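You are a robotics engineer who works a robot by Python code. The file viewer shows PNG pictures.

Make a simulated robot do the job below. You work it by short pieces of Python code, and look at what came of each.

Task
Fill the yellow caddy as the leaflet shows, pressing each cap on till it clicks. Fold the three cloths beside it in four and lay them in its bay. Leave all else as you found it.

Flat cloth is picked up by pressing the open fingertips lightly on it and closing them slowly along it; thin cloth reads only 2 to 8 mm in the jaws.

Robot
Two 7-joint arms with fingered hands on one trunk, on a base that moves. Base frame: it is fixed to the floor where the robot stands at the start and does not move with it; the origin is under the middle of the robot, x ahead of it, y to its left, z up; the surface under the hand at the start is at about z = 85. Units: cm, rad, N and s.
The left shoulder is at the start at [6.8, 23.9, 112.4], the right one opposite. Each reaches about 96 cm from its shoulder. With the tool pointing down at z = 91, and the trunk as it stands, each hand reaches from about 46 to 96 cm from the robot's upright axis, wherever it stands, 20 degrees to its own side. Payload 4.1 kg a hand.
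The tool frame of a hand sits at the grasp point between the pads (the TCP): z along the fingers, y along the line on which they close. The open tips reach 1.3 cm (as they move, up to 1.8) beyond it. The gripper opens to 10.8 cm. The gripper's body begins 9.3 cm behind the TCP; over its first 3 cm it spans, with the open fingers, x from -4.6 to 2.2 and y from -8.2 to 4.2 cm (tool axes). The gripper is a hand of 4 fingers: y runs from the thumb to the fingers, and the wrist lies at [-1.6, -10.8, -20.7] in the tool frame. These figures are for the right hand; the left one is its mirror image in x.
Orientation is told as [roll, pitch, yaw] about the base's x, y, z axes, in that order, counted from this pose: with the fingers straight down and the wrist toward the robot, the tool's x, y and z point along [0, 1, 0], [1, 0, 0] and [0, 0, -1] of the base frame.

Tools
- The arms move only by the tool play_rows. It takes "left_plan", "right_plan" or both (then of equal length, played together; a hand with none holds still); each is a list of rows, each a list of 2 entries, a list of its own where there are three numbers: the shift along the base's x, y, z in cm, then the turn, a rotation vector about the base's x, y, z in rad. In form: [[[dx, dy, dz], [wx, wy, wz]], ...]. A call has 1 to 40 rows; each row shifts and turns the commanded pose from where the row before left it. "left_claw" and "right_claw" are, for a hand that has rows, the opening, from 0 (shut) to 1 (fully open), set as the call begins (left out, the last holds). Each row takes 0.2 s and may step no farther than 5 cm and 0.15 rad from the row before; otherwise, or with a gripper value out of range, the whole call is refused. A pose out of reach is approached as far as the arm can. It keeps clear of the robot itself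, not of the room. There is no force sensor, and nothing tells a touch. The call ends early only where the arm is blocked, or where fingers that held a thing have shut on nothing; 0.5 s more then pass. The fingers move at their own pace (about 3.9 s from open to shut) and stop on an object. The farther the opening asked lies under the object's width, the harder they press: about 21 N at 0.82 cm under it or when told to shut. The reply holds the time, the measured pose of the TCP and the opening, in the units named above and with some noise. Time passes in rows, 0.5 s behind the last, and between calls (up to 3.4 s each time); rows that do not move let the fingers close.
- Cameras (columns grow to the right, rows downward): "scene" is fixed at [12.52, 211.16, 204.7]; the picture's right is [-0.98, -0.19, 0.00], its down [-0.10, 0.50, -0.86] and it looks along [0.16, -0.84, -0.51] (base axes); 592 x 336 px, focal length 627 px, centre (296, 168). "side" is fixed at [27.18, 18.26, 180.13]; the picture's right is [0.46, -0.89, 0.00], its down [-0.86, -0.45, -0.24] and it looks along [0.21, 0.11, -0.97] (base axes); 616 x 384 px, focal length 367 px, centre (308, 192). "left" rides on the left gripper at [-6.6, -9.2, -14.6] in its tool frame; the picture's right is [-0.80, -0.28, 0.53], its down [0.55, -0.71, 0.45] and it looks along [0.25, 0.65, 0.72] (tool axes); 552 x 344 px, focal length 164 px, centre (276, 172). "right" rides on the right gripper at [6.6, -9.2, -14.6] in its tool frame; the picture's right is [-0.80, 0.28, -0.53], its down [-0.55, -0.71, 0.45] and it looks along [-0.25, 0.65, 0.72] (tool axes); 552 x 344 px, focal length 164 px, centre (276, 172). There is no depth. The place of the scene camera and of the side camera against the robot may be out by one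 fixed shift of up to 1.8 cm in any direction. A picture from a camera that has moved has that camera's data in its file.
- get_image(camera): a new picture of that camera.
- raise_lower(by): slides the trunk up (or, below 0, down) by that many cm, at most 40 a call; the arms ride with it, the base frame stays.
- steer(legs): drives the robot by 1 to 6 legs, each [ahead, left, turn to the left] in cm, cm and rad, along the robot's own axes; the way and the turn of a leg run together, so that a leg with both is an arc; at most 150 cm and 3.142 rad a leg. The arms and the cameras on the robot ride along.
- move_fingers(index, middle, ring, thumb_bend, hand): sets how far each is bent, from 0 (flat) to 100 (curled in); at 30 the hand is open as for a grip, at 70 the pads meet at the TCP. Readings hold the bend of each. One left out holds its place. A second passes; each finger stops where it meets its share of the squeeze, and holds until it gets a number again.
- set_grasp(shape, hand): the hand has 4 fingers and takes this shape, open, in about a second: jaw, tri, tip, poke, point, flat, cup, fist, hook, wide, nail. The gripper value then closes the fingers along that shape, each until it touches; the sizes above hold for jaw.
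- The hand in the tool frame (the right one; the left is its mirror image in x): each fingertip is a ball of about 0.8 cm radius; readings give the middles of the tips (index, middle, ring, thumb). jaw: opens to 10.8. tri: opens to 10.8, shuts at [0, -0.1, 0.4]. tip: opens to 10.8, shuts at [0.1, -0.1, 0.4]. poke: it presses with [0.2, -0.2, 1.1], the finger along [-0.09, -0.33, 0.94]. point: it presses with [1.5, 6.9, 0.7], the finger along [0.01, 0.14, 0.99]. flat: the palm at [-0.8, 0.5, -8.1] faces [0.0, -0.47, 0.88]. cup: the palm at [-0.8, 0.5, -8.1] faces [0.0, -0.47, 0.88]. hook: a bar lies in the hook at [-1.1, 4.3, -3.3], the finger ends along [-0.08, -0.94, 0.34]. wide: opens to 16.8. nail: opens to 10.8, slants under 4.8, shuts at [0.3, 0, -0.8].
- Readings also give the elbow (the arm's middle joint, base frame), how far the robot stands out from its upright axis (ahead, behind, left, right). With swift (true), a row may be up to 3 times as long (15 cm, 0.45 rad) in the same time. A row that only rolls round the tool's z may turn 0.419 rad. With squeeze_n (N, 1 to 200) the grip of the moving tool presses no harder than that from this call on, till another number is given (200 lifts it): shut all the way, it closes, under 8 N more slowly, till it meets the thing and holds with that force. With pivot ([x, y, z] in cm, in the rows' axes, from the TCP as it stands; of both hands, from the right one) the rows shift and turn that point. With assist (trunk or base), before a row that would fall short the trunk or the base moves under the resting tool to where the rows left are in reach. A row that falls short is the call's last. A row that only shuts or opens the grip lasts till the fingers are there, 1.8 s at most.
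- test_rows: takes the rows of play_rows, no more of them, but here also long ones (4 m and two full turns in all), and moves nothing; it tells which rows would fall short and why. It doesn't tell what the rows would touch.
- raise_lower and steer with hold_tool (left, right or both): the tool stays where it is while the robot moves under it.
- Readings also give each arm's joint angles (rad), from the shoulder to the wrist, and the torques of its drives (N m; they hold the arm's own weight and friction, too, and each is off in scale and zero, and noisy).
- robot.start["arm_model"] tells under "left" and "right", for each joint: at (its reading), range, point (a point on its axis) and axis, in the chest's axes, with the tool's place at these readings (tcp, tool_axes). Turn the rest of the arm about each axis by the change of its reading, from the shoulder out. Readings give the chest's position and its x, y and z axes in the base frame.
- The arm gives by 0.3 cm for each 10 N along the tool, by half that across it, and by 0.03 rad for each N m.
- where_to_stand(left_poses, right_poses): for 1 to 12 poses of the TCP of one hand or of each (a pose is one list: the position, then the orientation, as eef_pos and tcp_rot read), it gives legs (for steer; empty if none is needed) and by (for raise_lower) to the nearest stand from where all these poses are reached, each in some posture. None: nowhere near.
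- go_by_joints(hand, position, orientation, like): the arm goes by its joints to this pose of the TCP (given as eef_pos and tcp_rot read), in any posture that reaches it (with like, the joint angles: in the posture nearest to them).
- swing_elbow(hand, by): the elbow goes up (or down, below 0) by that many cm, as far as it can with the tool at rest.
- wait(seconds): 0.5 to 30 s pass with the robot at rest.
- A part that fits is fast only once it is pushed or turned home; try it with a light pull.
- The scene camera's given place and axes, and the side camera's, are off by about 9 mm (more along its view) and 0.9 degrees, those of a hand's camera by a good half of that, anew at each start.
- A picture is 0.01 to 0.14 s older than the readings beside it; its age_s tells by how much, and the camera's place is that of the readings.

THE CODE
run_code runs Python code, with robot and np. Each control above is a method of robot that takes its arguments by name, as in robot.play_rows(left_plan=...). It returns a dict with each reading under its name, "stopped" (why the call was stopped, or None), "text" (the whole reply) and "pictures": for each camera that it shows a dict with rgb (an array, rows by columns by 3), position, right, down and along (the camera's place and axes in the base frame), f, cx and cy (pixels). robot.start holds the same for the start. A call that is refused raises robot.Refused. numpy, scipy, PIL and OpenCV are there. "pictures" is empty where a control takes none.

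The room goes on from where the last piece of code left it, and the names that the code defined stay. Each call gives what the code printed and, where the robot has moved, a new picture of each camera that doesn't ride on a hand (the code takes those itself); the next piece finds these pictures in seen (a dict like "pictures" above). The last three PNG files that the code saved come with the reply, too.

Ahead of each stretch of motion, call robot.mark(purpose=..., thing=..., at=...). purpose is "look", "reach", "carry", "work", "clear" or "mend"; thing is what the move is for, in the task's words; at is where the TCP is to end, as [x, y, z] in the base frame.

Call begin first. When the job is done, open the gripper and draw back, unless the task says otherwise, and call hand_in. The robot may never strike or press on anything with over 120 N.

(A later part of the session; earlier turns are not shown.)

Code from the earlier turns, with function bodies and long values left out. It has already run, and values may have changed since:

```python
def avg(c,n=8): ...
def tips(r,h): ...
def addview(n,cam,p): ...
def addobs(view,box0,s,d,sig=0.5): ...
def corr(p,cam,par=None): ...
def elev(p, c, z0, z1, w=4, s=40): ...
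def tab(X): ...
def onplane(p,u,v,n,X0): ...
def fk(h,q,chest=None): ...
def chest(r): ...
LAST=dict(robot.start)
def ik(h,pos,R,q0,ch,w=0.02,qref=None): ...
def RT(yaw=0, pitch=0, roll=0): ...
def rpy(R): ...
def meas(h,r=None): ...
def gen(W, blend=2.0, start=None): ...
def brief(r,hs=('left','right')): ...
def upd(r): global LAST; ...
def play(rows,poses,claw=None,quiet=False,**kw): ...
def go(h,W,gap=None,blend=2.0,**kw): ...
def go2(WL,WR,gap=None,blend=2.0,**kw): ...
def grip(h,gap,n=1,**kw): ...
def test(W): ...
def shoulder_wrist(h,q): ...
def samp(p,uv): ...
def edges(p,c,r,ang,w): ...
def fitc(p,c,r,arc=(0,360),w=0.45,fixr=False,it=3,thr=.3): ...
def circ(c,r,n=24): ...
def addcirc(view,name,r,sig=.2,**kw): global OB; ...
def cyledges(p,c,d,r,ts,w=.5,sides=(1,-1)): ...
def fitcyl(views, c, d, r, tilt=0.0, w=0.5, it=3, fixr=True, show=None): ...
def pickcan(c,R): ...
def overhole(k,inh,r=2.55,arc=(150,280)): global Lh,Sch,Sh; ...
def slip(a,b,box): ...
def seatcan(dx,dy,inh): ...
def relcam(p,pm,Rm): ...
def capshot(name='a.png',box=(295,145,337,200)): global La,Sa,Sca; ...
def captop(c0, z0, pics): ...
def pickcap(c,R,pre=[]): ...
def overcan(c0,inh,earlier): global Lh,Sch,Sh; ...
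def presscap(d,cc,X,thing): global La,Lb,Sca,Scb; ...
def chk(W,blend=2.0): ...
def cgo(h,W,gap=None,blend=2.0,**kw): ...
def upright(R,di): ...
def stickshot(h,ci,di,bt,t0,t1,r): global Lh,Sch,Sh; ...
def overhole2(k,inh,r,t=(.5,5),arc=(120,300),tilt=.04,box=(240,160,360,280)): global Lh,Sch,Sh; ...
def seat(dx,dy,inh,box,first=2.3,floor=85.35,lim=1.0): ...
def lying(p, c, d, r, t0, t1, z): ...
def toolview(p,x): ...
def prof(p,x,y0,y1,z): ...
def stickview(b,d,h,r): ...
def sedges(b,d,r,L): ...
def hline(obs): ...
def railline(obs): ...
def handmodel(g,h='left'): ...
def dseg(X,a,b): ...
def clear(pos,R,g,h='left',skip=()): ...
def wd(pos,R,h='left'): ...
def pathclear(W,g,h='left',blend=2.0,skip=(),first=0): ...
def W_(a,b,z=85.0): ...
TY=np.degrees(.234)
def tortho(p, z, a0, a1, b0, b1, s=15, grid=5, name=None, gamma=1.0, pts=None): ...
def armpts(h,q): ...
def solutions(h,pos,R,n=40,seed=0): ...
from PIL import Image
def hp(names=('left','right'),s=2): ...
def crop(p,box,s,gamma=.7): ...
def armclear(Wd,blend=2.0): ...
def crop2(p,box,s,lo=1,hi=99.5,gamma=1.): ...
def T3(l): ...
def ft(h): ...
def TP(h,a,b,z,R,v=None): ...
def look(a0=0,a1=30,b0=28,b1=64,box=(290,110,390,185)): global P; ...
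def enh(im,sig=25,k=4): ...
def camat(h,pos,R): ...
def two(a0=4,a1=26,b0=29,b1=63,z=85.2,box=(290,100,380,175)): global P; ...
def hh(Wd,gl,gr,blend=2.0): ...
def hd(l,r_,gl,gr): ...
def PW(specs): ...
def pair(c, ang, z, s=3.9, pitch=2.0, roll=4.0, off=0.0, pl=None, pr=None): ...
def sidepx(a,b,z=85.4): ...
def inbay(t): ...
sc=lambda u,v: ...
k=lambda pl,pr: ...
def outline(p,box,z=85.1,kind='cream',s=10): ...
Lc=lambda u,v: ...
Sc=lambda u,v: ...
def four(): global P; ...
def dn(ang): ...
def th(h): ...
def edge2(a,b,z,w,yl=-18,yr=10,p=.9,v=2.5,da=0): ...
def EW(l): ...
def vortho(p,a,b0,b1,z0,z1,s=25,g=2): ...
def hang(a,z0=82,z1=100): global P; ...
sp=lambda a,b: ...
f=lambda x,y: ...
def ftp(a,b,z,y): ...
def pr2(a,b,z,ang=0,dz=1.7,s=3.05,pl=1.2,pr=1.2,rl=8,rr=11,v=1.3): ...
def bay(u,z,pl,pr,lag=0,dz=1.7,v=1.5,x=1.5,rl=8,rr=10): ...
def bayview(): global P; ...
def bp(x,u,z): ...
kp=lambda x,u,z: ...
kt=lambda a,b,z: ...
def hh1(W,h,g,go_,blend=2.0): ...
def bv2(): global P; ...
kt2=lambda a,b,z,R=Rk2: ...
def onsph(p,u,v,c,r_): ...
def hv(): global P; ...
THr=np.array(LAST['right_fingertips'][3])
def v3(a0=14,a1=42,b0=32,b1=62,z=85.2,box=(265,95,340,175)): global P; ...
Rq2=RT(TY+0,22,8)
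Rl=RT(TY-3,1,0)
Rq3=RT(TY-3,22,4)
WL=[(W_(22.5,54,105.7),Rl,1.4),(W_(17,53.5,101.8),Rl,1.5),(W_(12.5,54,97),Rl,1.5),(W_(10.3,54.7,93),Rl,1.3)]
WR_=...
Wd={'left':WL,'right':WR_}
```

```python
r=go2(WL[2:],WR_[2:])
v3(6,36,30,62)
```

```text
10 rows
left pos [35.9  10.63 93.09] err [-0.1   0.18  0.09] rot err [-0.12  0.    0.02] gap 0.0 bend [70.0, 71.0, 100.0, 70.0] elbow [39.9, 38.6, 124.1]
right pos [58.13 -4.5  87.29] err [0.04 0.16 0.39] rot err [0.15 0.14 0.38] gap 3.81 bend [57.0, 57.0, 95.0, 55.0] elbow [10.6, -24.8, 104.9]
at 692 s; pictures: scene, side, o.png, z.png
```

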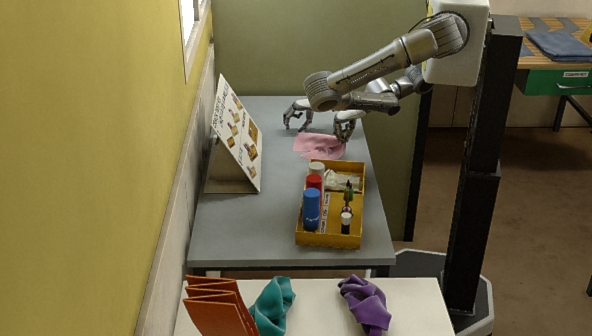

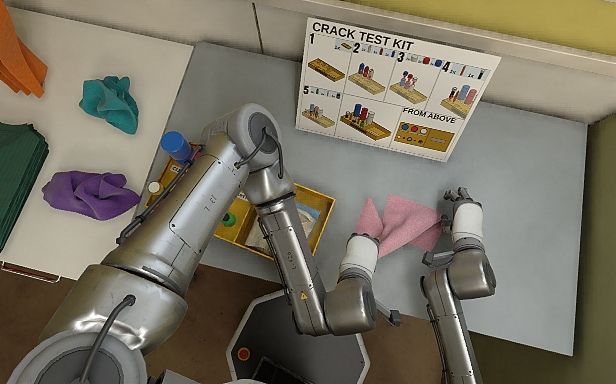

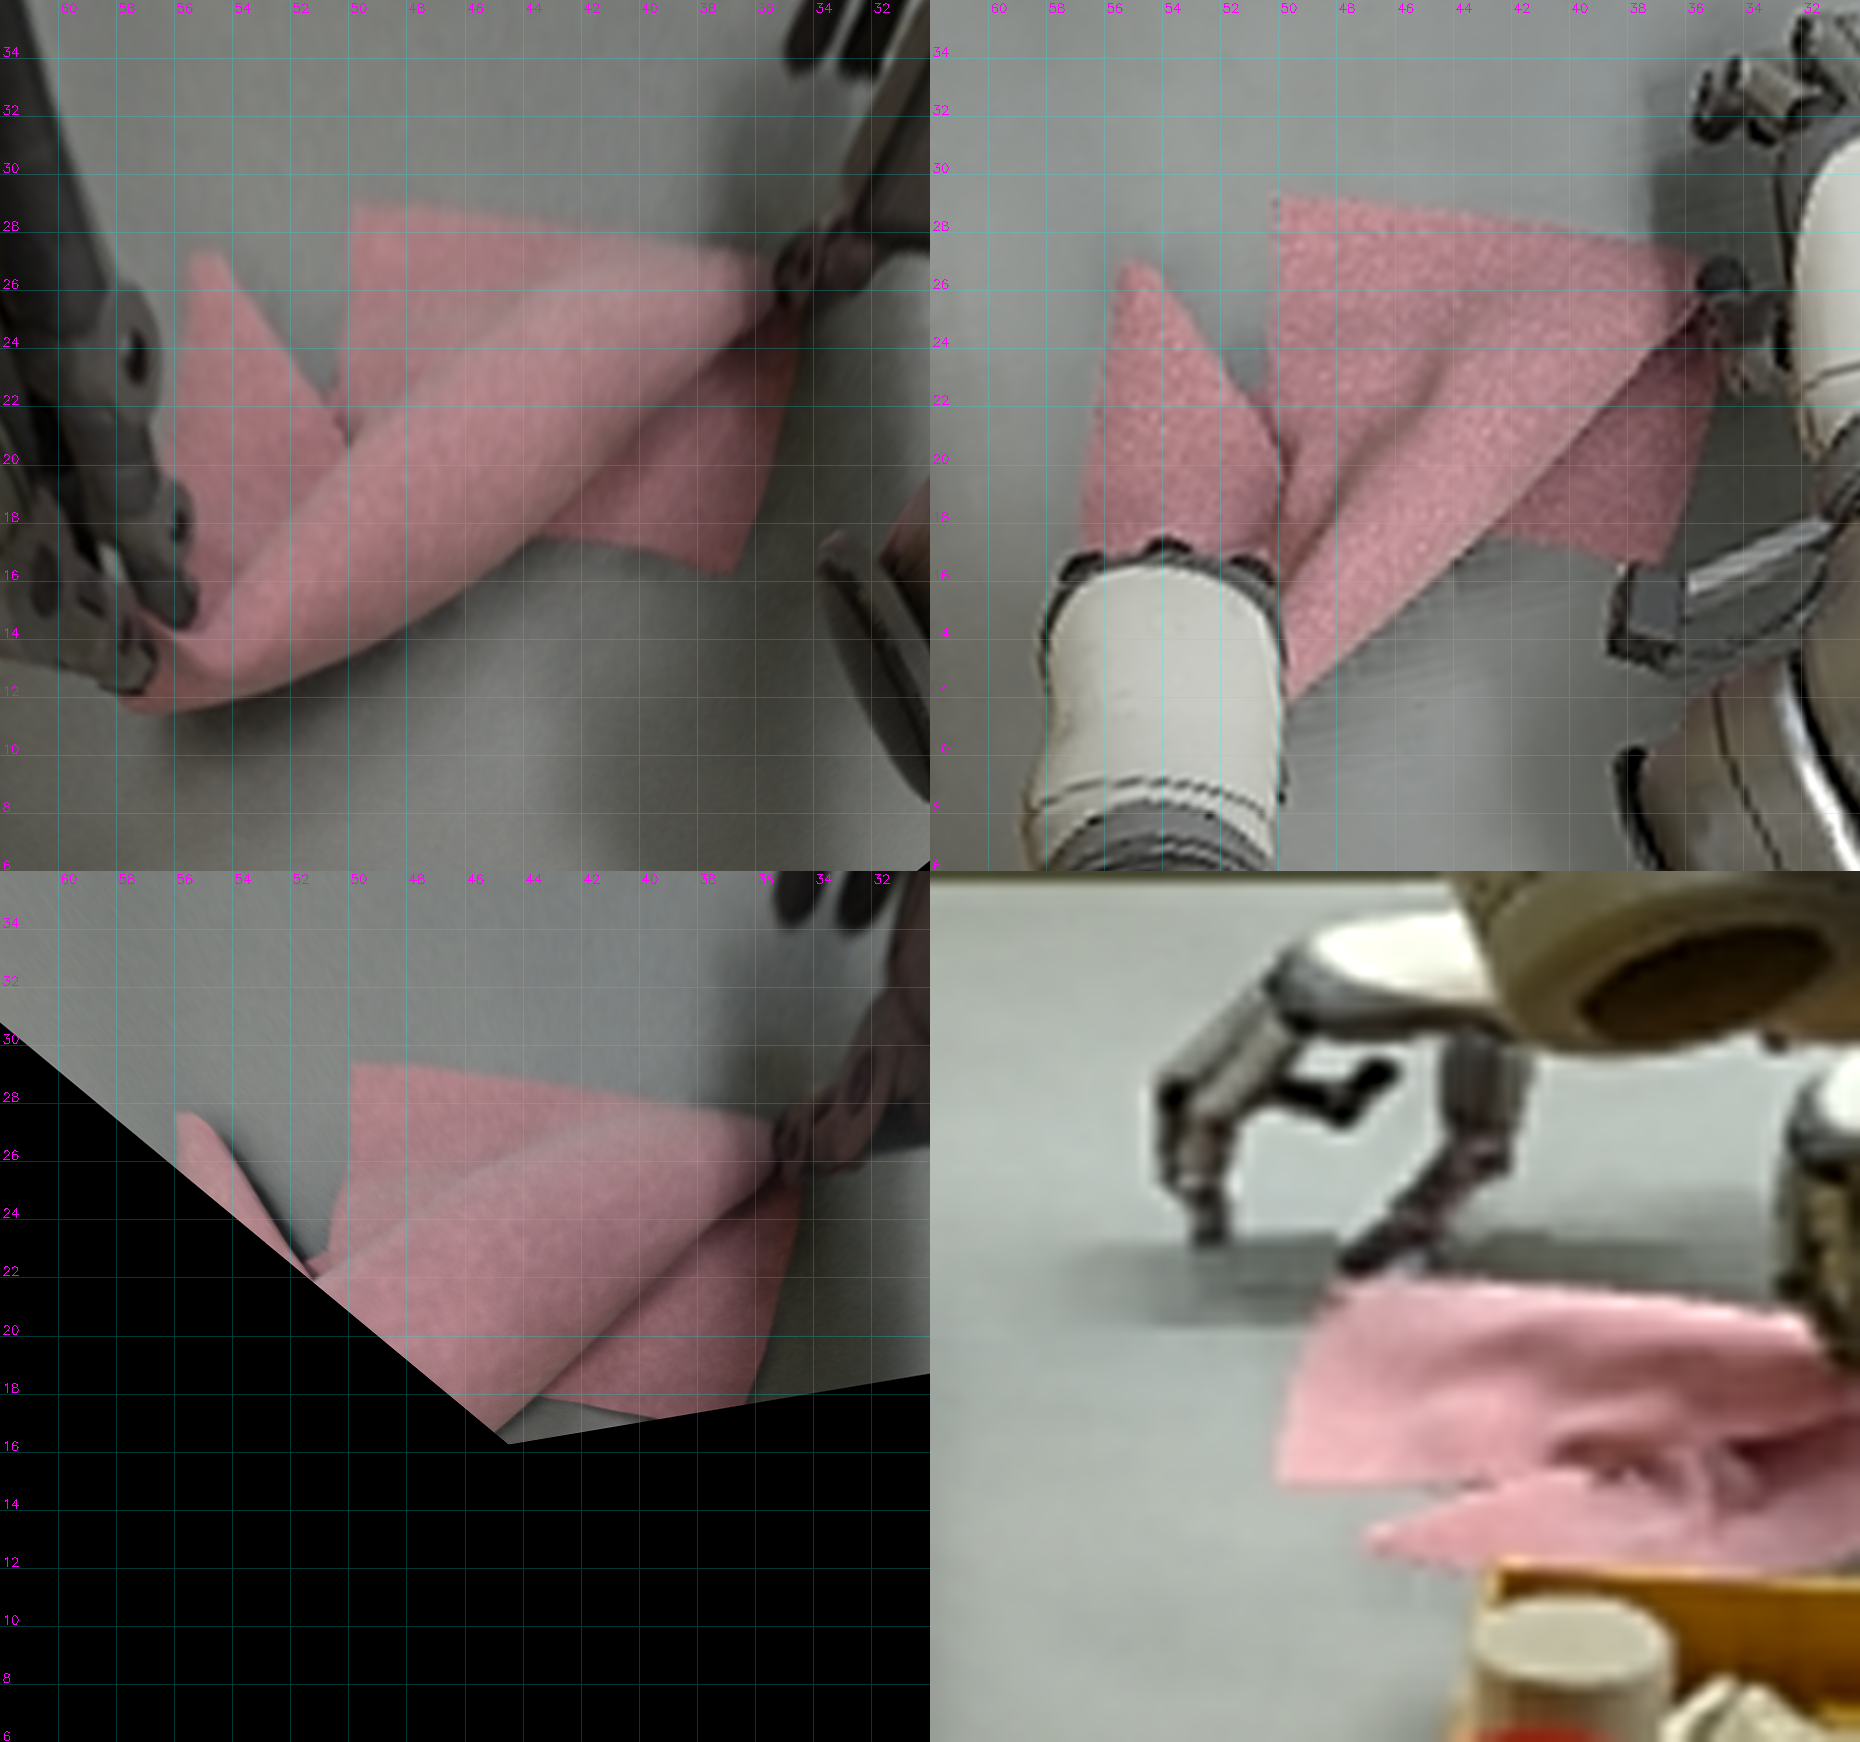

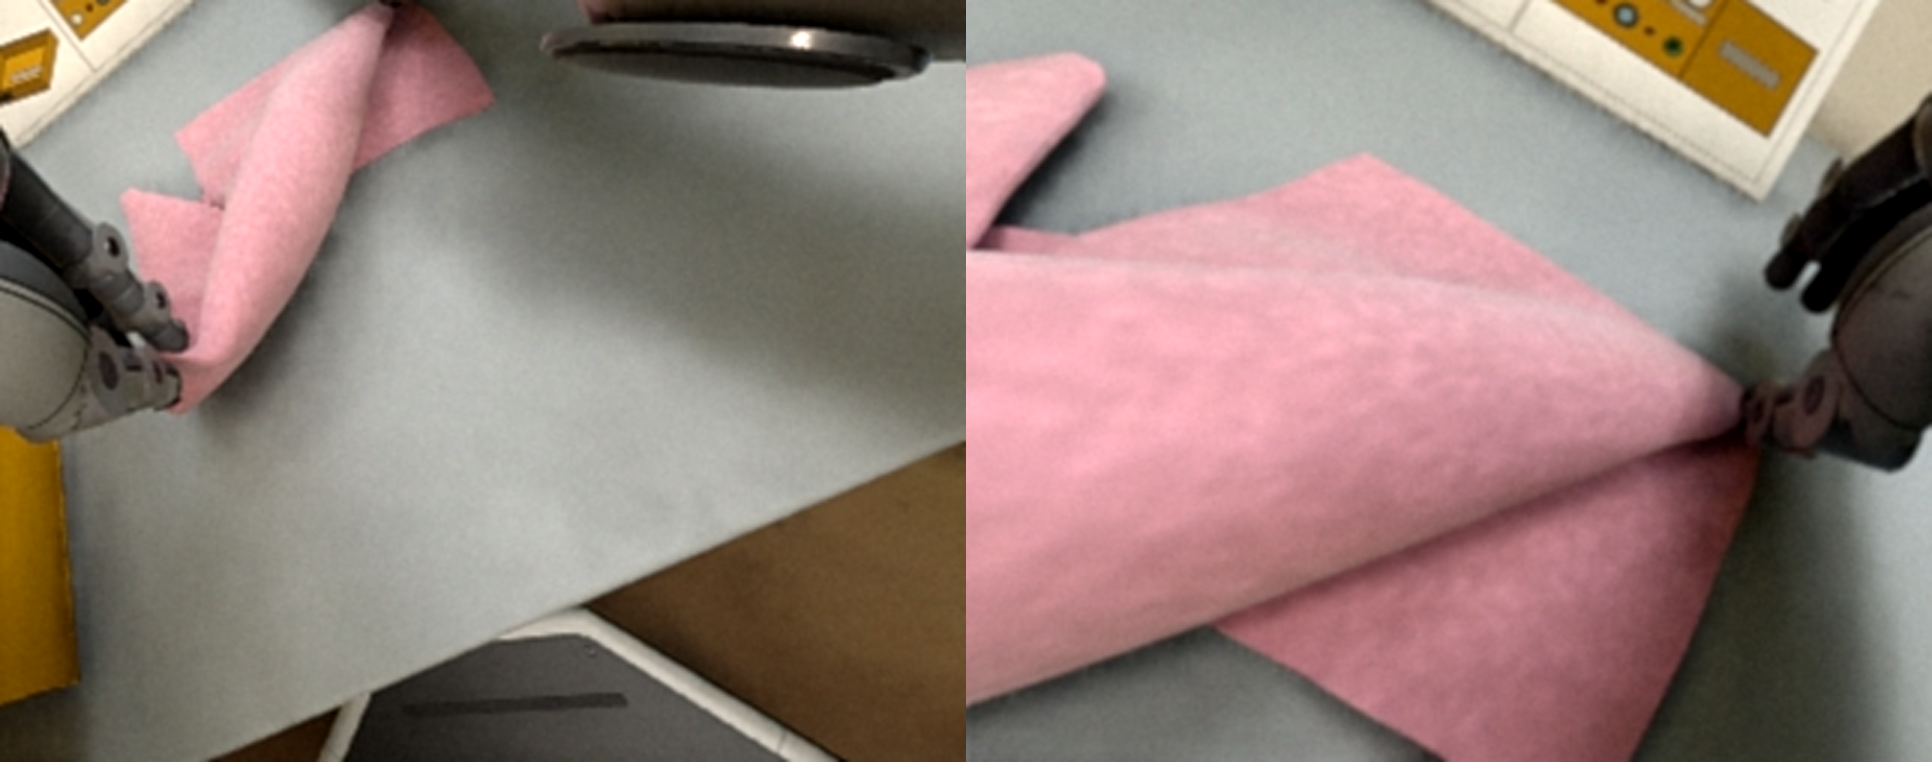

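```python
Rp=RT(TY+84,.9,0);e=W_(27.35,46.75,86.05)
W=[(TP('right',26,34.8,88.5,Rq3,THr),Rq3,1.2),(W_(29,41,92.5),RT(TY+35,10,0),2),(W_(27.4,46.7,90),Rp,2)]
pathclear(W,3.5,'right');assert chk({'right':W},blend=1.5);armclear({'right':W},blend=1.5);assert hh1(W,'right',3.5,0)>2
robot.mark(purpose='reach',thing='pink cloth',at=e.tolist())
r=go('right',W,blend=1.5)
print(LAST['right_finger_gap'],LAST['right_fingertips'])
tp=e+np.array(LAST['right_fingertips'])@Rp.T;print(tab(tp).round(2))
P={n:corr(avg(n,6),n) for n in('left','right','side')}
Image.fromarray(np.hstack([tortho(P[n],85.2,18,34,38,56,50,2,pts=tp[[0,1,3]]) for n in('right','left')])).save('o.png')
```

```text
least clearance ((np.float64(9.7), 'leaflet'), 0)
right 17 rows; wrist distance 52.6..62.6 max step 1.18 0.118
in reach
right arm clearance (np.float64(5.9), 'rimlevel', 0) ik err 0.00 end q [ 1.01  0.61 -1.45  1.53  1.66 -0.68 -0.83] elbow [  4.  17. 126.]
to other hand [ 9.1  9.1  9.2  9.   9.   9.2  9.5  9.9 10.3 10.7 11.2 11.6] min after 2: 8.98
17 rows
right pos [54.51  6.56 90.06] err [ 0.03 -0.07  0.06] rot err [ 0.32 -0.13 -0.24] gap 3.59 bend [57.0, 57.0, 95.0, 56.0] elbow [40.1, -27.6, 129.7]
3.59 [[0.94, 2.55, 0.35], [-0.93, 2.47, 0.36], [-2.72, -0.67, -6.03], [-0.15, -2.61, 0.31]]
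[[26.68 49.39 85.74]
 [28.53 49.11 85.73]
 [29.98 45.71 92.07]
 [27.23 44.14 85.7 ]]
at 696 s; pictures: scene, side, o.png
```

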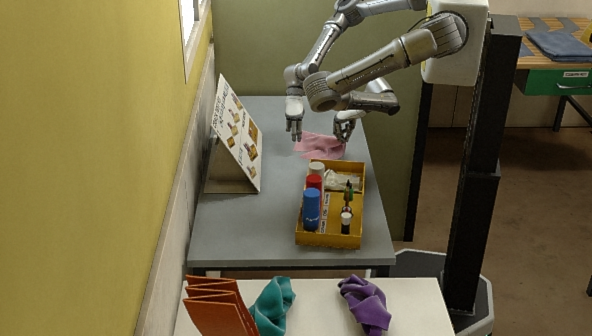

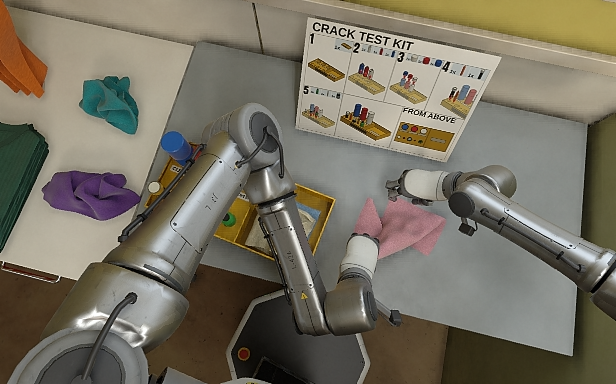

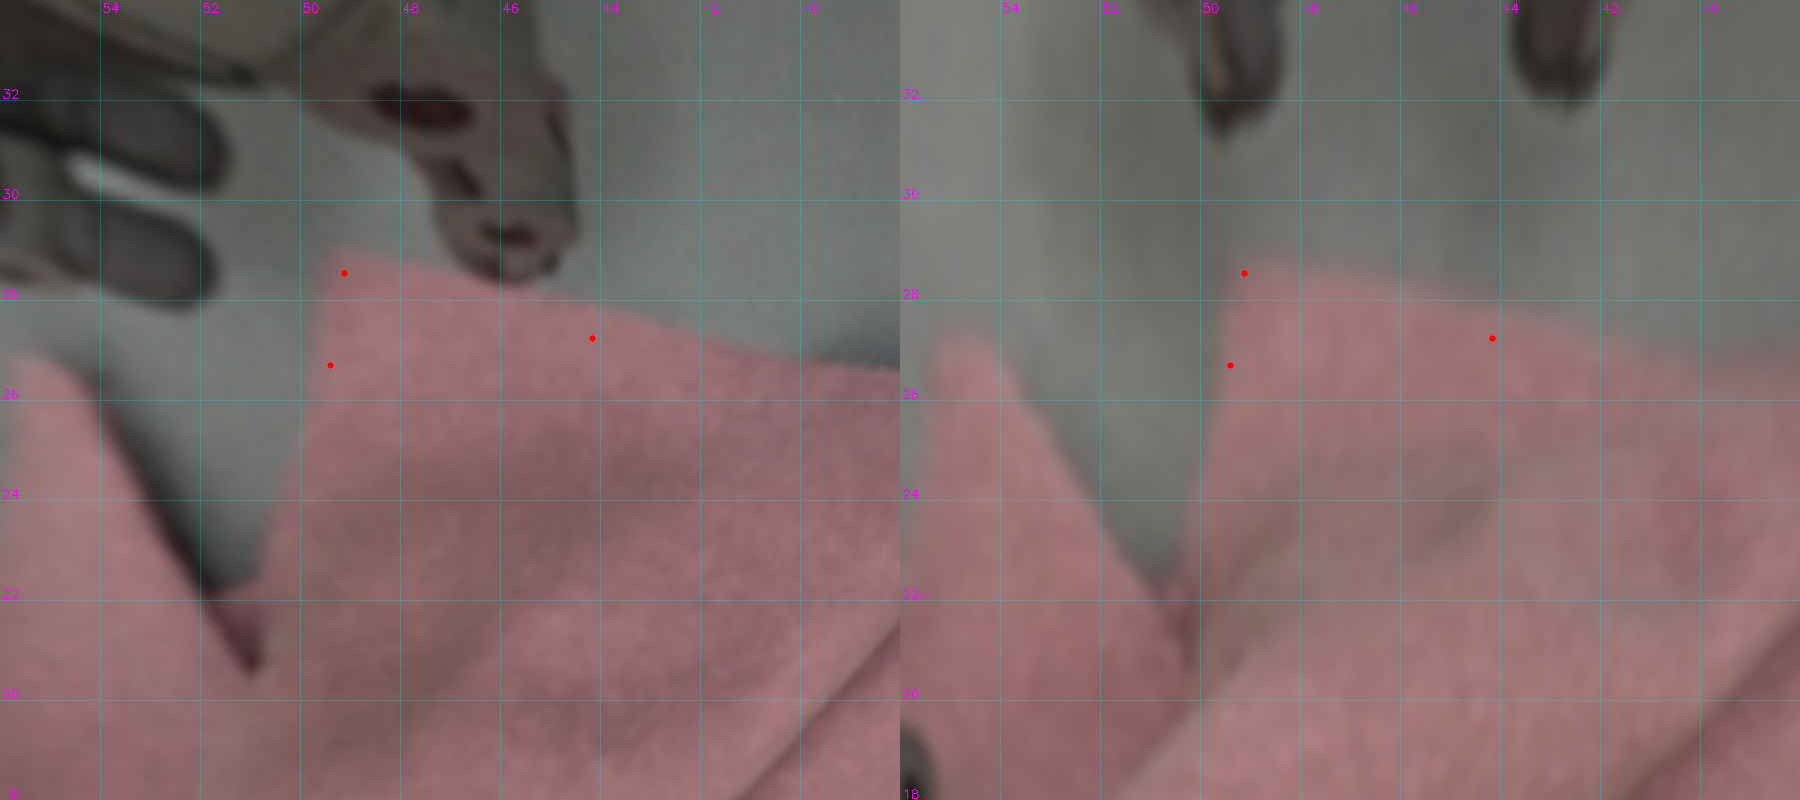

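```python
Rp=RT(TY+80,.9,0);e=W_(26.95,46.15,86.03)
print(tab(e+np.array(LAST['right_fingertips'])@Rp.T).round(2))
W=[(W_(27,46.2,87.6),Rp,1.2),(e,Rp,.8)]
assert chk({'right':W},blend=.5)
r=go('right',W,blend=.5)
r=grip('right',0,1,squeeze_n=7)
print(tab(tips(LAST,'right')).round(2))
v3(6,36,30,62)
```

```text
[[26.47 48.83 85.72]
 [28.3  48.43 85.71]
 [29.5  44.92 92.05]
 [26.65 43.56 85.68]]
right 5 rows; wrist distance 62.4..63.6 max step 1.08 0.030
in reach
5 rows
right pos [54.31  5.92 86.35] err [ 0.14 -0.07  0.32] rot err [-0.1  -0.01 -0.02] gap 3.63 bend [57.0, 57.0, 95.0, 56.0] elbow [39.5, -26.9, 127.7]
1 rows
right pos [54.31  6.   86.42] err [0.14 0.01 0.39] rot err [ 0.08 -0.11 -0.02] gap 0.0 bend [70.0, 71.0, 99.0, 69.0] elbow [39.5, -27.0, 127.7]
[[26.13 46.55 85.98]
 [28.05 46.12 86.  ]
 [29.6  44.94 92.98]
 [26.83 45.02 85.97]]
at 700 s; pictures: scene, side, o.png, z.png
```

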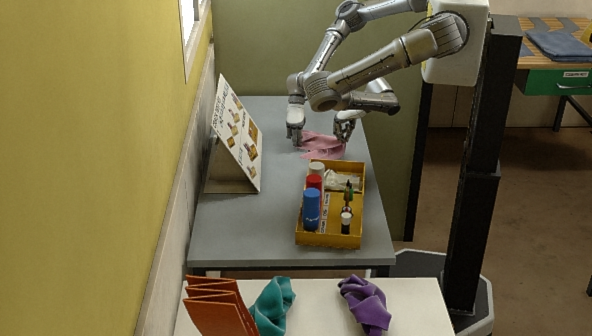

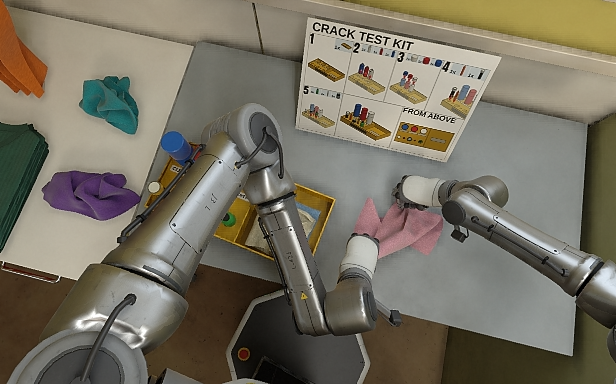

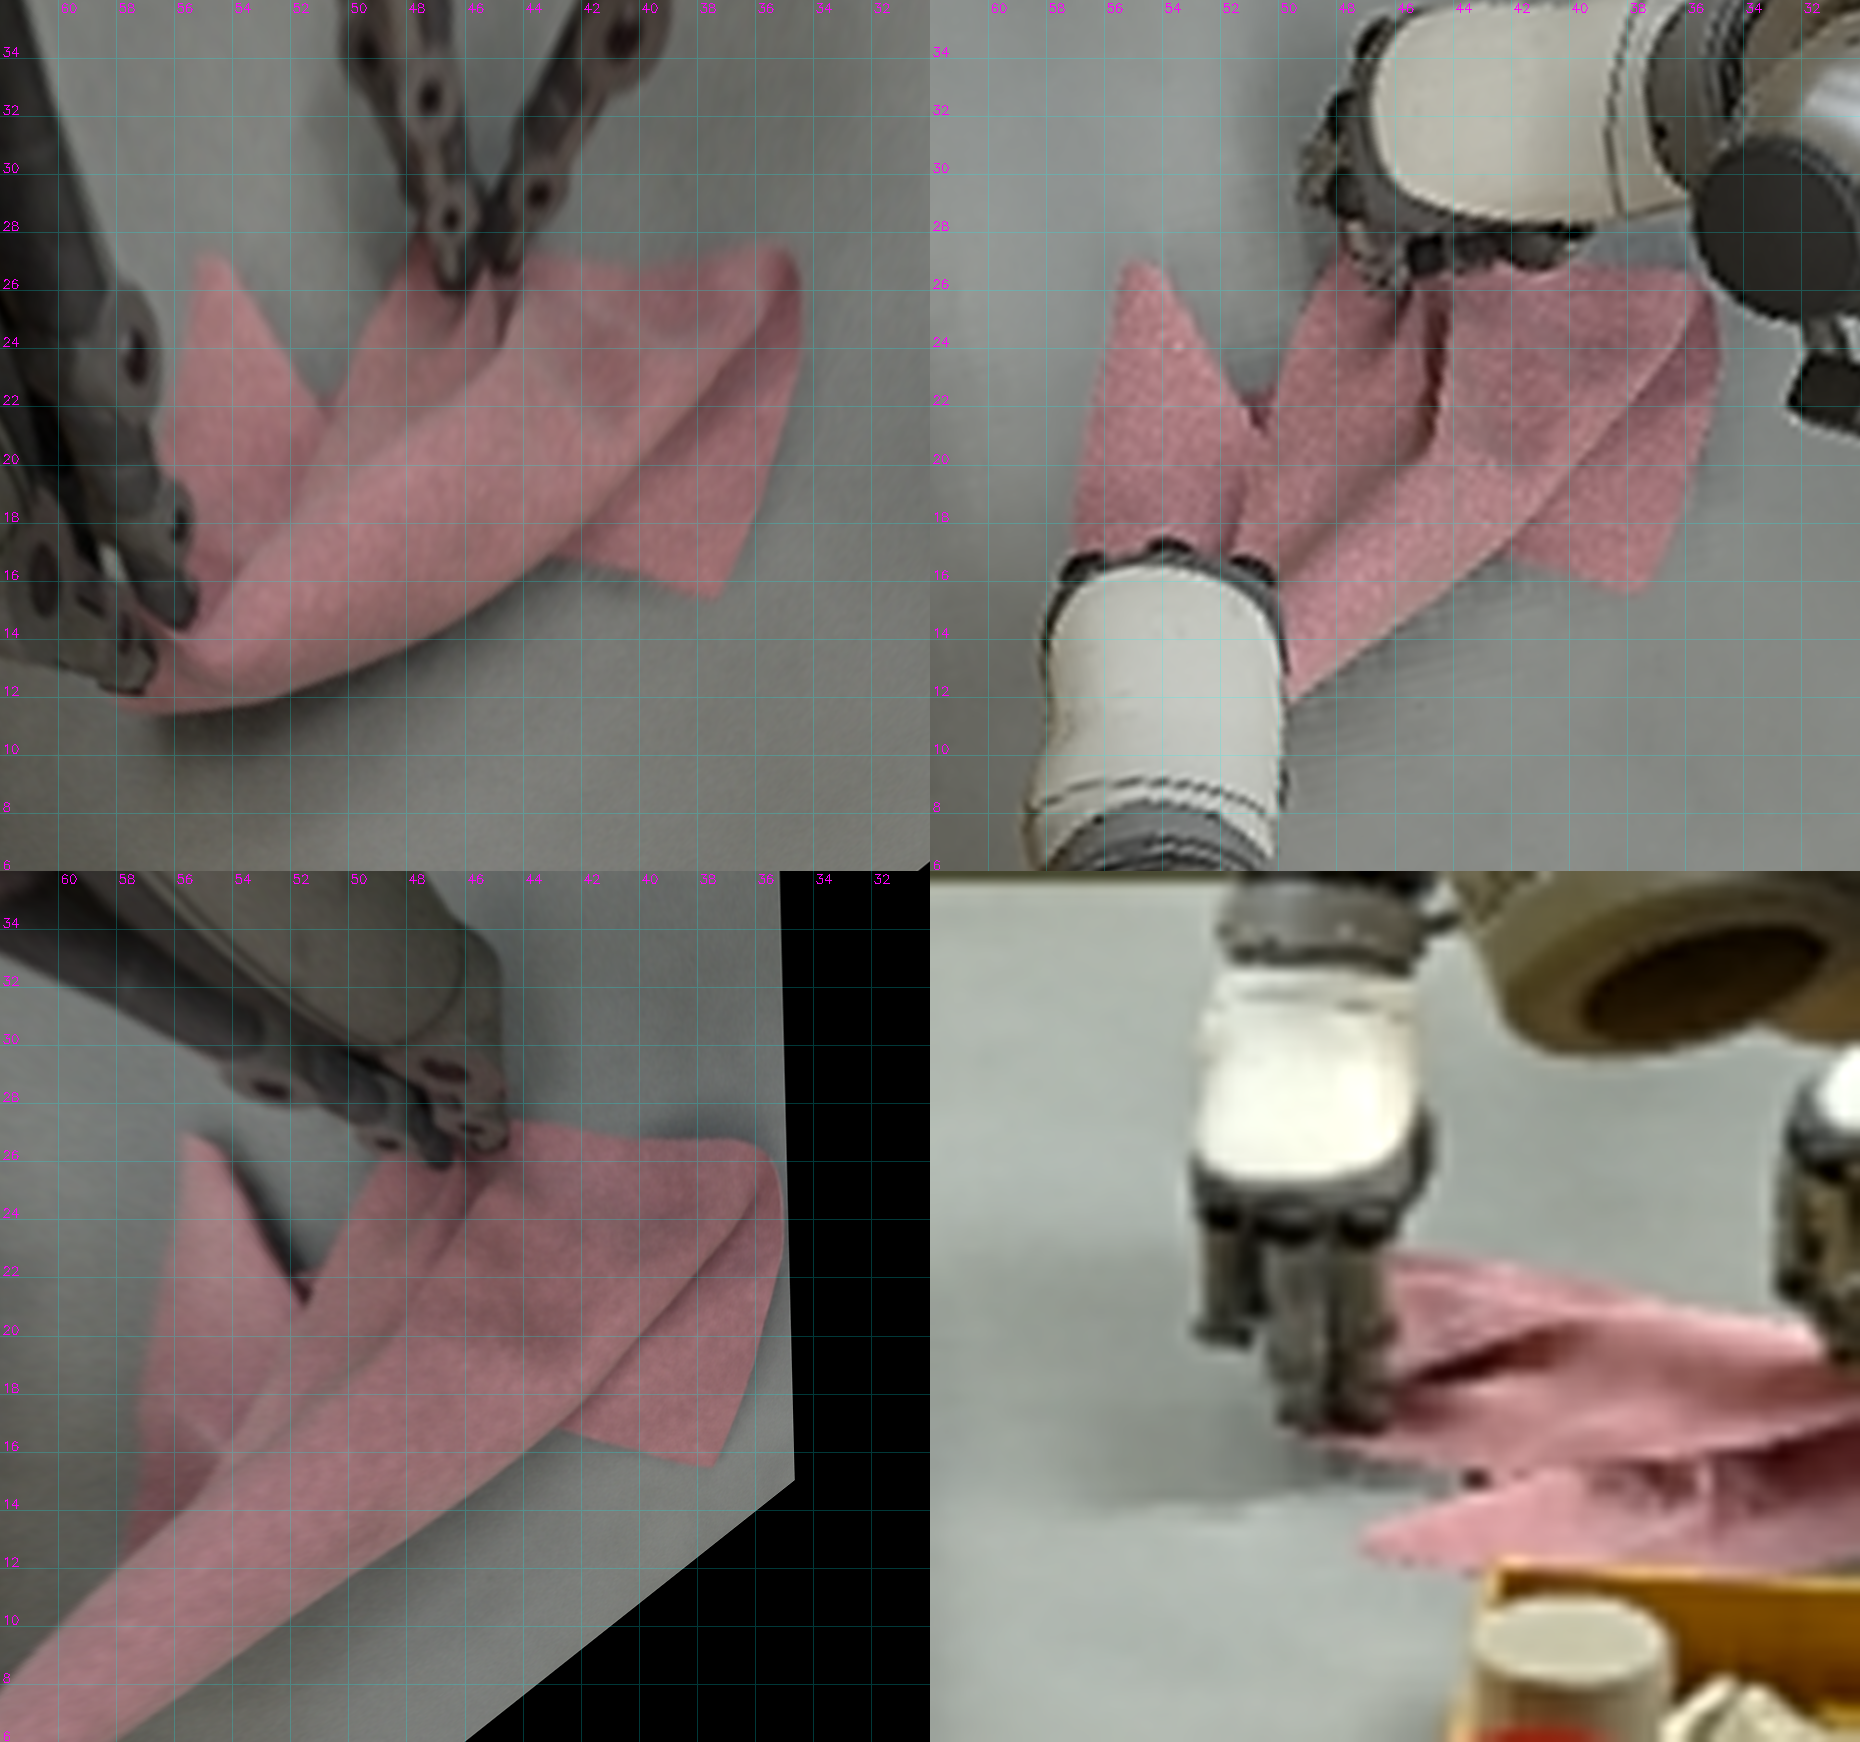

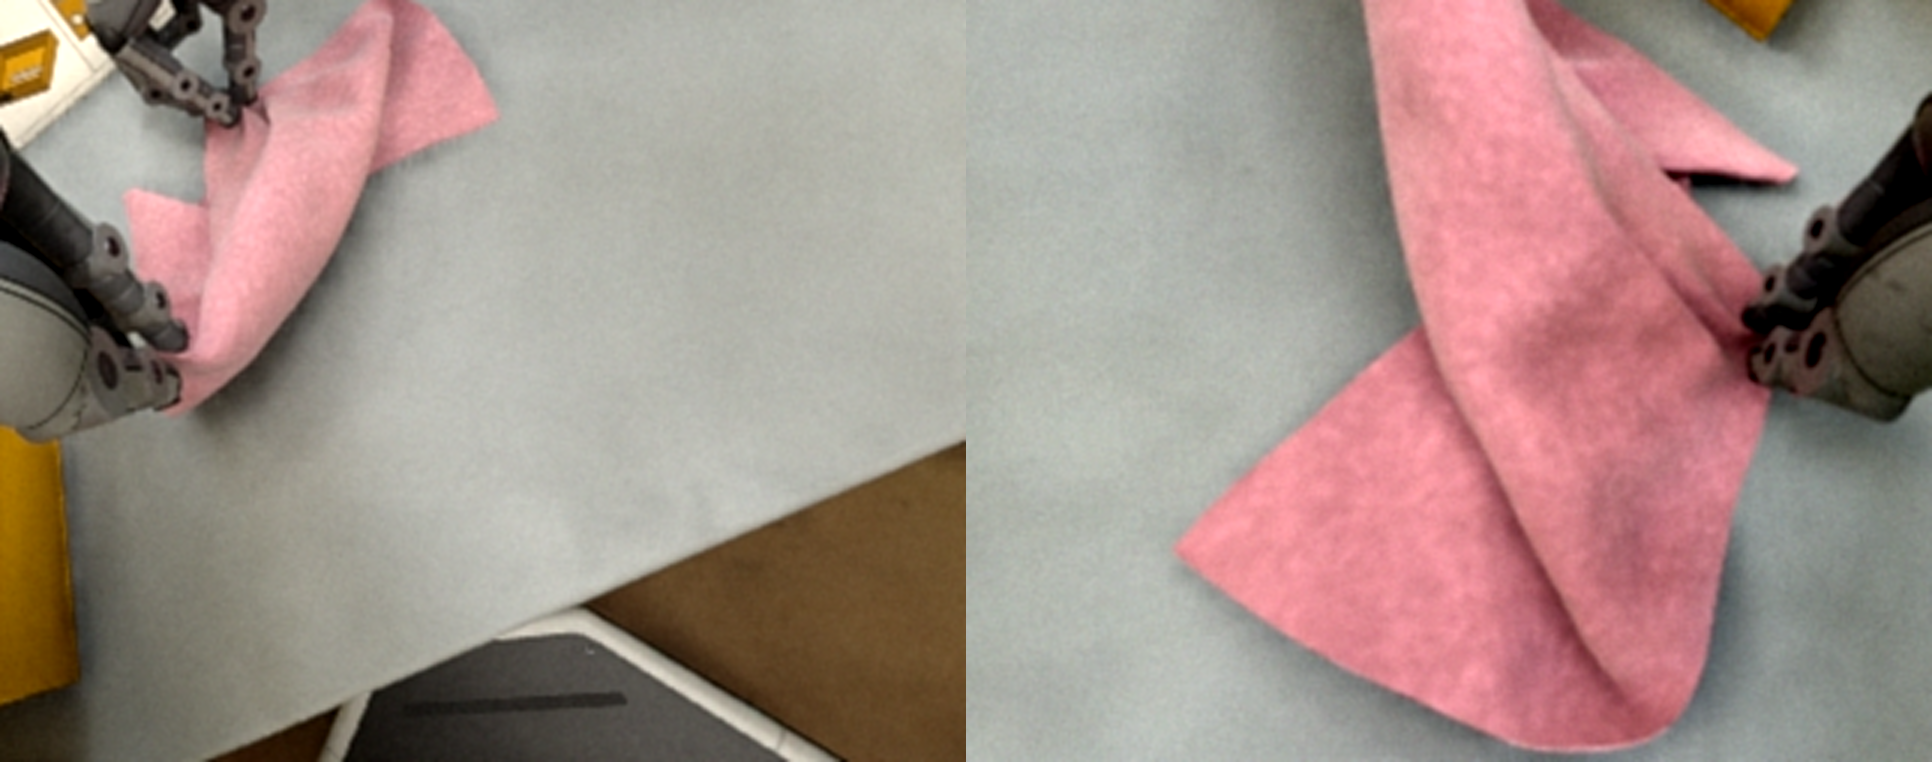

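```python
WL=[(W_(11.5,55,96),RT(TY-3,1,0),1.5),(W_(15,56,103.5),RT(TY-3,-2,0),2.2),(W_(17,56.2,110.5),RT(TY-3,-6,0),2.2)]
WR_=[(W_(27,45.3,91.5),RT(TY+75,1,0),1.3),(W_(23.5,40,102),RT(TY+38,-2,0),2.2),(W_(17,34.2,110.5),RT(TY+0,-6,0),2.2)]
Wd={'left':WL,'right':WR_}
chk(Wd);armclear(Wd);hh(Wd,0,0)
for a,pit,yl,yr in[(11,-12,0,0),(10,-15,5,-5),(10,-20,10,-10),(9,-22,10,-10)]:
    Wd2={'left':WL+[(W_(a,55.7,107.5),RT(TY+yl,pit,0),1.5)],'right':WR_+[(W_(a,32.9,107.5),RT(TY+yr,pit,0),1.5)]}
    print('--',a,pit,yl,yr);chk(Wd2);armclear(Wd2);hh(Wd2,0,0)
```

```text
left 18 rows; wrist distance 36.3..42.2 max step 1.44 0.012
right 18 rows; wrist distance 36.2..63.7 max step 2.12 0.115
in reach
left arm clearance (np.float64(15.6), 'hDev', 0) ik err 0.00 end q [ 1.37  0.67 -1.71  2.47  0.74 -1.7   2.33] elbow [ 25.  87. 139.]
right arm clearance (np.float64(-1.6), 'partition', 18) ik err 0.00 end q [ 0.83  1.09 -1.19  2.45  0.6  -1.38  1.33] elbow [-10.   4. 132.]
hand to hand (4.6, 16)
-- 11 -12 0 0
left 22 rows; wrist distance 35.4..42.2 max step 1.49 0.026
right 22 rows; wrist distance 33.7..63.7 max step 2.19 0.120
in reach
left arm clearance (np.float64(15.6), 'hDev', 0) ik err 0.00 end q [ 1.25  0.57 -1.67  2.49  0.77 -1.8   2.43] elbow [ 24.  85. 133.]
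right arm clearance (np.float64(-2.1), 'partition', 18) ik err 0.00 end q [ 0.27  0.67 -0.58  2.49  0.5  -1.85  0.8 ] elbow [-18.  14. 112.]
hand to hand (4.6, 16)
-- 10 -15 5 -5
left 23 rows; wrist distance 35.7..42.2 max step 1.46 0.040
right 23 rows; wrist distance 33.6..63.7 max step 2.15 0.117
in reach
left arm clearance (np.float64(15.6), 'hDev', 0) ik err 0.00 end q [ 1.21  0.56 -1.61  2.49  0.84 -1.84  2.49] elbow [ 24.  85. 132.]
right arm clearance (np.float64(-1.9), 'partition', 18) ik err 0.00 end q [ 0.26  0.59 -0.54  2.49  0.48 -1.97  0.82] elbow [-18.  16. 111.]
hand to hand (4.2, 20)
-- 10 -20 10 -10
left 23 rows; wrist distance 36.3..42.2 max step 1.46 0.063
right 23 rows; wrist distance 35.2..63.7 max step 2.15 0.117
in reach
left arm clearance (np.float64(15.6), 'hDev', 0) ik err 0.00 end q [ 1.27  0.59 -1.62  2.48  0.95 -1.72  2.57] elbow [ 25.  86. 134.]
right arm clearance (np.float64(-2.0), 'partition', 19) ik err 0.00 end q [ 0.49  0.92 -0.82  2.49  0.75 -1.77  1.25] elbow [-14.   7. 121.]
hand to hand (3.9, 20)
-- 9 -22 10 -10
left 24 rows; wrist distance 36.3..42.2 max step 1.44 0.060
right 24 rows; wrist distance 35.0..63.7 max step 2.12 0.115
in reach
left arm clearance (np.float64(15.6), 'hDev', 0) ik err 0.00 end q [ 1.26  0.59 -1.61  2.49  0.98 -1.7   2.57] elbow [ 24.  86. 134.]
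right arm clearance (np.float64(-1.9), 'partition', 20) ik err 0.00 end q [ 0.4   0.81 -0.68  2.49  0.74 -1.9   1.15] elbow [-16.   9. 117.]
hand to hand (4.0, 21)
at 700 s; pictures: scene, side
```

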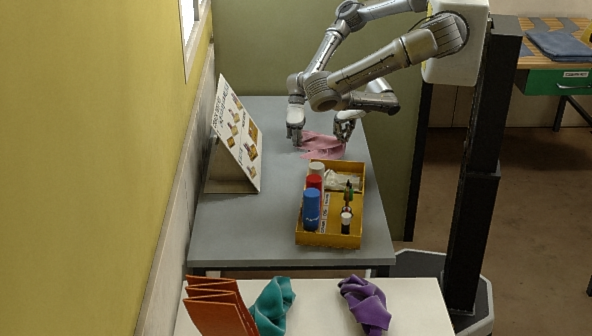

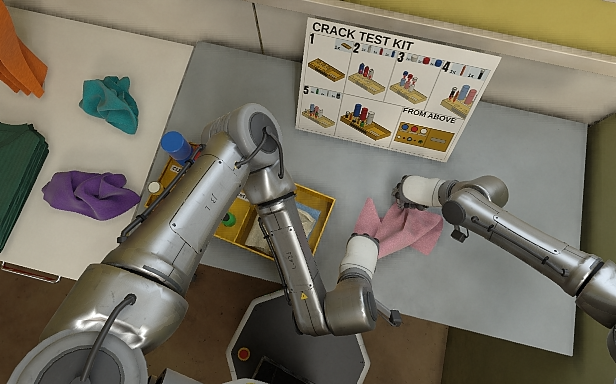

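```python
WL=[(W_(11,55,95),RT(TY-3,1,0),1.5),(W_(13,56,97.5),RT(TY-3,0,0),2.2),(W_(16,57,103.5),RT(TY-3,-2,0),2.2),(W_(17,58,110.5),RT(TY-3,-6,0),2.2)]
WR_=[(W_(27,45,90),RT(TY+68,3,0),1.3),(W_(25.5,40.5,94),RT(TY+18,8,0),2.0),(W_(21,37.5,102),RT(TY-5,2,0),2.2),(W_(17,36,110.5),RT(TY-8,-6,0),2.2)]
Wd={'left':WL,'right':WR_}
chk(Wd);armclear(Wd);hh(Wd,0,0)
rows,poses=gen(Wd,2.0);print('span',np.round([np.linalg.norm(a[0]-b[0]) for a,b in zip(poses['left'],poses['right'])],1))
for a,pit,yl,yr in[(11,-12,0,-5),(10,-15,5,-5),(9,-20,10,-5)]:
    Wd2={'left':WL+[(W_(a,58.2,107.5),RT(TY+yl,pit,0),1.5)],'right':WR_+[(W_(a,35.4,107.5),RT(TY+yr,pit,0),1.5)]}
    print('--',a,pit,yl,yr);chk(Wd2);armclear(Wd2);hh(Wd2,0,0)
```

```text
left 22 rows; wrist distance 35.0..42.2 max step 1.59 0.015
right 22 rows; wrist distance 35.7..63.7 max step 2.11 0.115
in reach
left arm clearance (np.float64(15.6), 'hDev', 0) ik err 0.00 end q [ 1.11  0.68 -1.49  2.49  0.64 -1.89  2.13] elbow [ 23.  91. 131.]
right arm clearance (np.float64(6.1), 'partition', 7) ik err 0.00 end q [ 0.49  0.68 -0.76  2.43  0.44 -1.84  1.09] elbow [-11.  13. 116.]
hand to hand (3.2, 18)
span [20.  19.9 19.8 19.7 19.6 19.5 19.5 19.5 19.6 19.7 19.8 20.  20.  19.9 19.7 19.8 20.  20.3 20.6 21.  21.5 21.9 22. ]
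-- 11 -12 0 -5
left 26 rows; wrist distance 33.6..42.2 max step 1.63 0.026
right 26 rows; wrist distance 33.2..63.7 max step 2.17 0.118
left hand would fall short: row 24, 26 (row 24: joint 4, 6 at its end (1 is at the shoulder); short by 1.5 cm and 0.017 rad; another posture of the arm reaches the last pose; with assist the robot looks for a place from which the rows are in reach)
left fingertips at the last pose, as now bent (base frame): [[36.3, 13.2, 107.0], [35.9, 15.2, 107.0], [36.1, 17.1, 114.7], [34.9, 13.9, 107.3]]
right fingertips at the last pose, as now bent (base frame): [[41.1, -7.2, 107.1], [41.4, -9.1, 107.0], [42.3, -10.8, 114.1], [40.0, -8.3, 107.4]]
left arm clearance (np.float64(15.4), 'hDev', 26) ik err 1.12 end q [ 0.97  0.58 -1.47  2.49  0.64 -1.99  2.19] elbow [ 20.  89. 124.]
right arm clearance (np.float64(6.1), 'partition', 7) ik err 0.00 end q [ 0.28  0.56 -0.63  2.49  0.39 -1.95  0.87] elbow [-17.  17. 110.]
hand to hand (3.2, 17)
-- 10 -15 5 -5
left 27 rows; wrist distance 33.8..42.2 max step 1.60 0.040
right 27 rows; wrist distance 33.2..63.7 max step 2.14 0.117
left hand would fall short: row 24, 25, 27 (row 24: joint 4, 6 at its end (1 is at the shoulder); short by 0.8 cm and 0.017 rad; another posture of the arm reaches the last pose; with assist the robot looks for a place from which the rows are in reach)
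left fingertips at the last pose, as now bent (base frame): [[35.4, 13.1, 107.0], [34.8, 14.9, 107.0], [35.3, 17.0, 114.6], [33.9, 13.6, 107.3]]
right fingertips at the last pose, as now bent (base frame): [[40.1, -7.5, 107.1], [40.4, -9.4, 107.0], [41.6, -11.0, 114.1], [39.0, -8.6, 107.4]]
left arm clearance (np.float64(15.6), 'hDev', 0) ik err 1.27 end q [ 0.99  0.57 -1.46  2.49  0.75 -1.99  2.31] elbow [ 21.  89. 125.]
right arm clearance (np.float64(6.1), 'partition', 7) ik err 0.27 end q [ 0.3   0.57 -0.62  2.49  0.45 -1.99  0.89] elbow [-17.  17. 111.]
hand to hand (3.2, 18)
-- 9 -20 10 -5
left 27 rows; wrist distance 34.3..42.2 max step 1.65 0.058
right 27 rows; wrist distance 34.0..63.7 max step 2.19 0.120
left hand would fall short: row 24, 26 (row 24: joint 4, 6 at its end (1 is at the shoulder); short by 1.6 cm and 0.052 rad; another posture of the arm reaches the last pose; with assist the robot looks for a place from which the rows are in reach)
left fingertips at the last pose, as now bent (base frame): [[34.5, 12.9, 107.0], [33.7, 14.7, 107.0], [34.6, 17.1, 114.4], [32.9, 13.3, 107.4]]
right fingertips at the last pose, as now bent (base frame): [[39.1, -7.7, 107.1], [39.4, -9.6, 107.0], [41.2, -11.1, 114.0], [38.1, -8.8, 107.6]]
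left arm clearance (np.float64(15.2), 'hDev', 27) ik err 1.17 end q [ 0.96  0.57 -1.38  2.49  0.85 -1.99  2.38] elbow [ 20.  89. 124.]
right arm clearance (np.float64(6.1), 'partition', 7) ik err 0.34 end q [ 0.36  0.66 -0.66  2.49  0.62 -1.99  1.01] elbow [-15.  14. 113.]
hand to hand (3.2, 17)
at 700 s; pictures: scene, side
```

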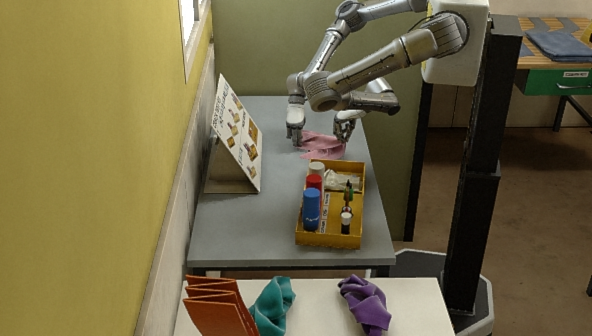

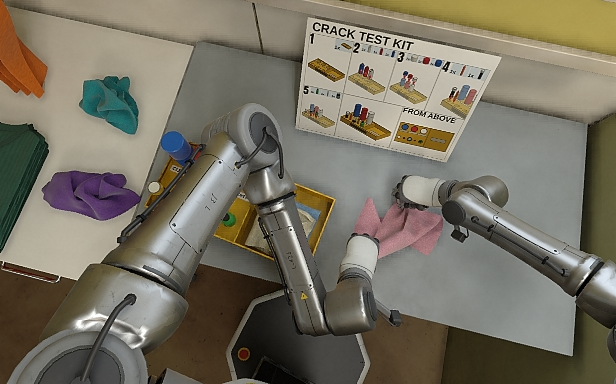

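```python
WL=[(W_(11,54.8,95),RT(TY-3,1,0),1.5),(W_(13,55.2,97.5),RT(TY-3,0,0),2.2),(W_(15.5,55.6,103.5),RT(TY-3,-4,0),2.2),(W_(16,56,110),RT(TY-3,-10,0),2.2)]
WR_=[(W_(27,45,90),RT(TY+68,3,0),1.3),(W_(25.5,40.5,94),RT(TY+18,10,0),2.0),(W_(20.5,36.5,101.5),RT(TY-2,4,0),2.2),(W_(16,34,110),RT(TY-2,-6,0),2.2)]
Wd={'left':WL,'right':WR_}
chk(Wd);armclear(Wd);hh(Wd,0,0)
for a,pl,pr,yl,yr in[(11,-15,-10,0,0),(10,-18,-14,0,0)]:
    Wd2={'left':WL+[(W_(a,56.1,107.5),RT(TY+yl,pl,0),1.5)],'right':WR_+[(W_(a,33.3,107.5),RT(TY+yr,pr,0),1.5)]}
    print('--',a,pl,yl,yr);chk(Wd2);armclear(Wd2);hh(Wd2,0,0)
```

```text
left 22 rows; wrist distance 36.8..42.2 max step 1.42 0.023
right 22 rows; wrist distance 35.3..63.7 max step 2.15 0.117
in reach
left arm clearance (np.float64(15.6), 'hDev', 0) ik err 0.00 end q [ 1.37  0.67 -1.69  2.46  0.8  -1.66  2.32] elbow [ 25.  87. 139.]
right arm clearance (np.float64(5.0), 'partition', 22) ik err 0.00 end q [ 0.45  0.78 -0.72  2.45  0.5  -1.72  0.99] elbow [-14.  10. 117.]
hand to hand (3.0, 17)
-- 11 -15 0 0
left 26 rows; wrist distance 35.7..42.2 max step 1.44 0.026
right 26 rows; wrist distance 33.0..63.7 max step 2.13 0.116
in reach
left arm clearance (np.float64(15.6), 'hDev', 0) ik err 0.00 end q [ 1.3   0.6  -1.7   2.49  0.82 -1.7   2.44] elbow [ 25.  86. 136.]
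right arm clearance (np.float64(4.4), 'partition', 23) ik err 0.00 end q [ 0.21  0.53 -0.51  2.49  0.39 -1.91  0.66] elbow [-19.  18. 109.]
hand to hand (3.0, 17)
-- 10 -18 0 0
left 26 rows; wrist distance 35.7..42.2 max step 1.48 0.034
right 26 rows; wrist distance 33.4..63.7 max step 2.19 0.119
in reach
left arm clearance (np.float64(15.6), 'hDev', 0) ik err 0.00 end q [ 1.15  0.59 -1.55  2.49  0.84 -1.8   2.34] elbow [ 23.  87. 131.]
right arm clearance (np.float64(4.3), 'partition', 23) ik err 0.00 end q [ 0.23  0.52 -0.49  2.49  0.45 -1.98  0.67] elbow [-18.  18. 109.]
hand to hand (3.0, 17)
at 700 s; pictures: scene, side
```

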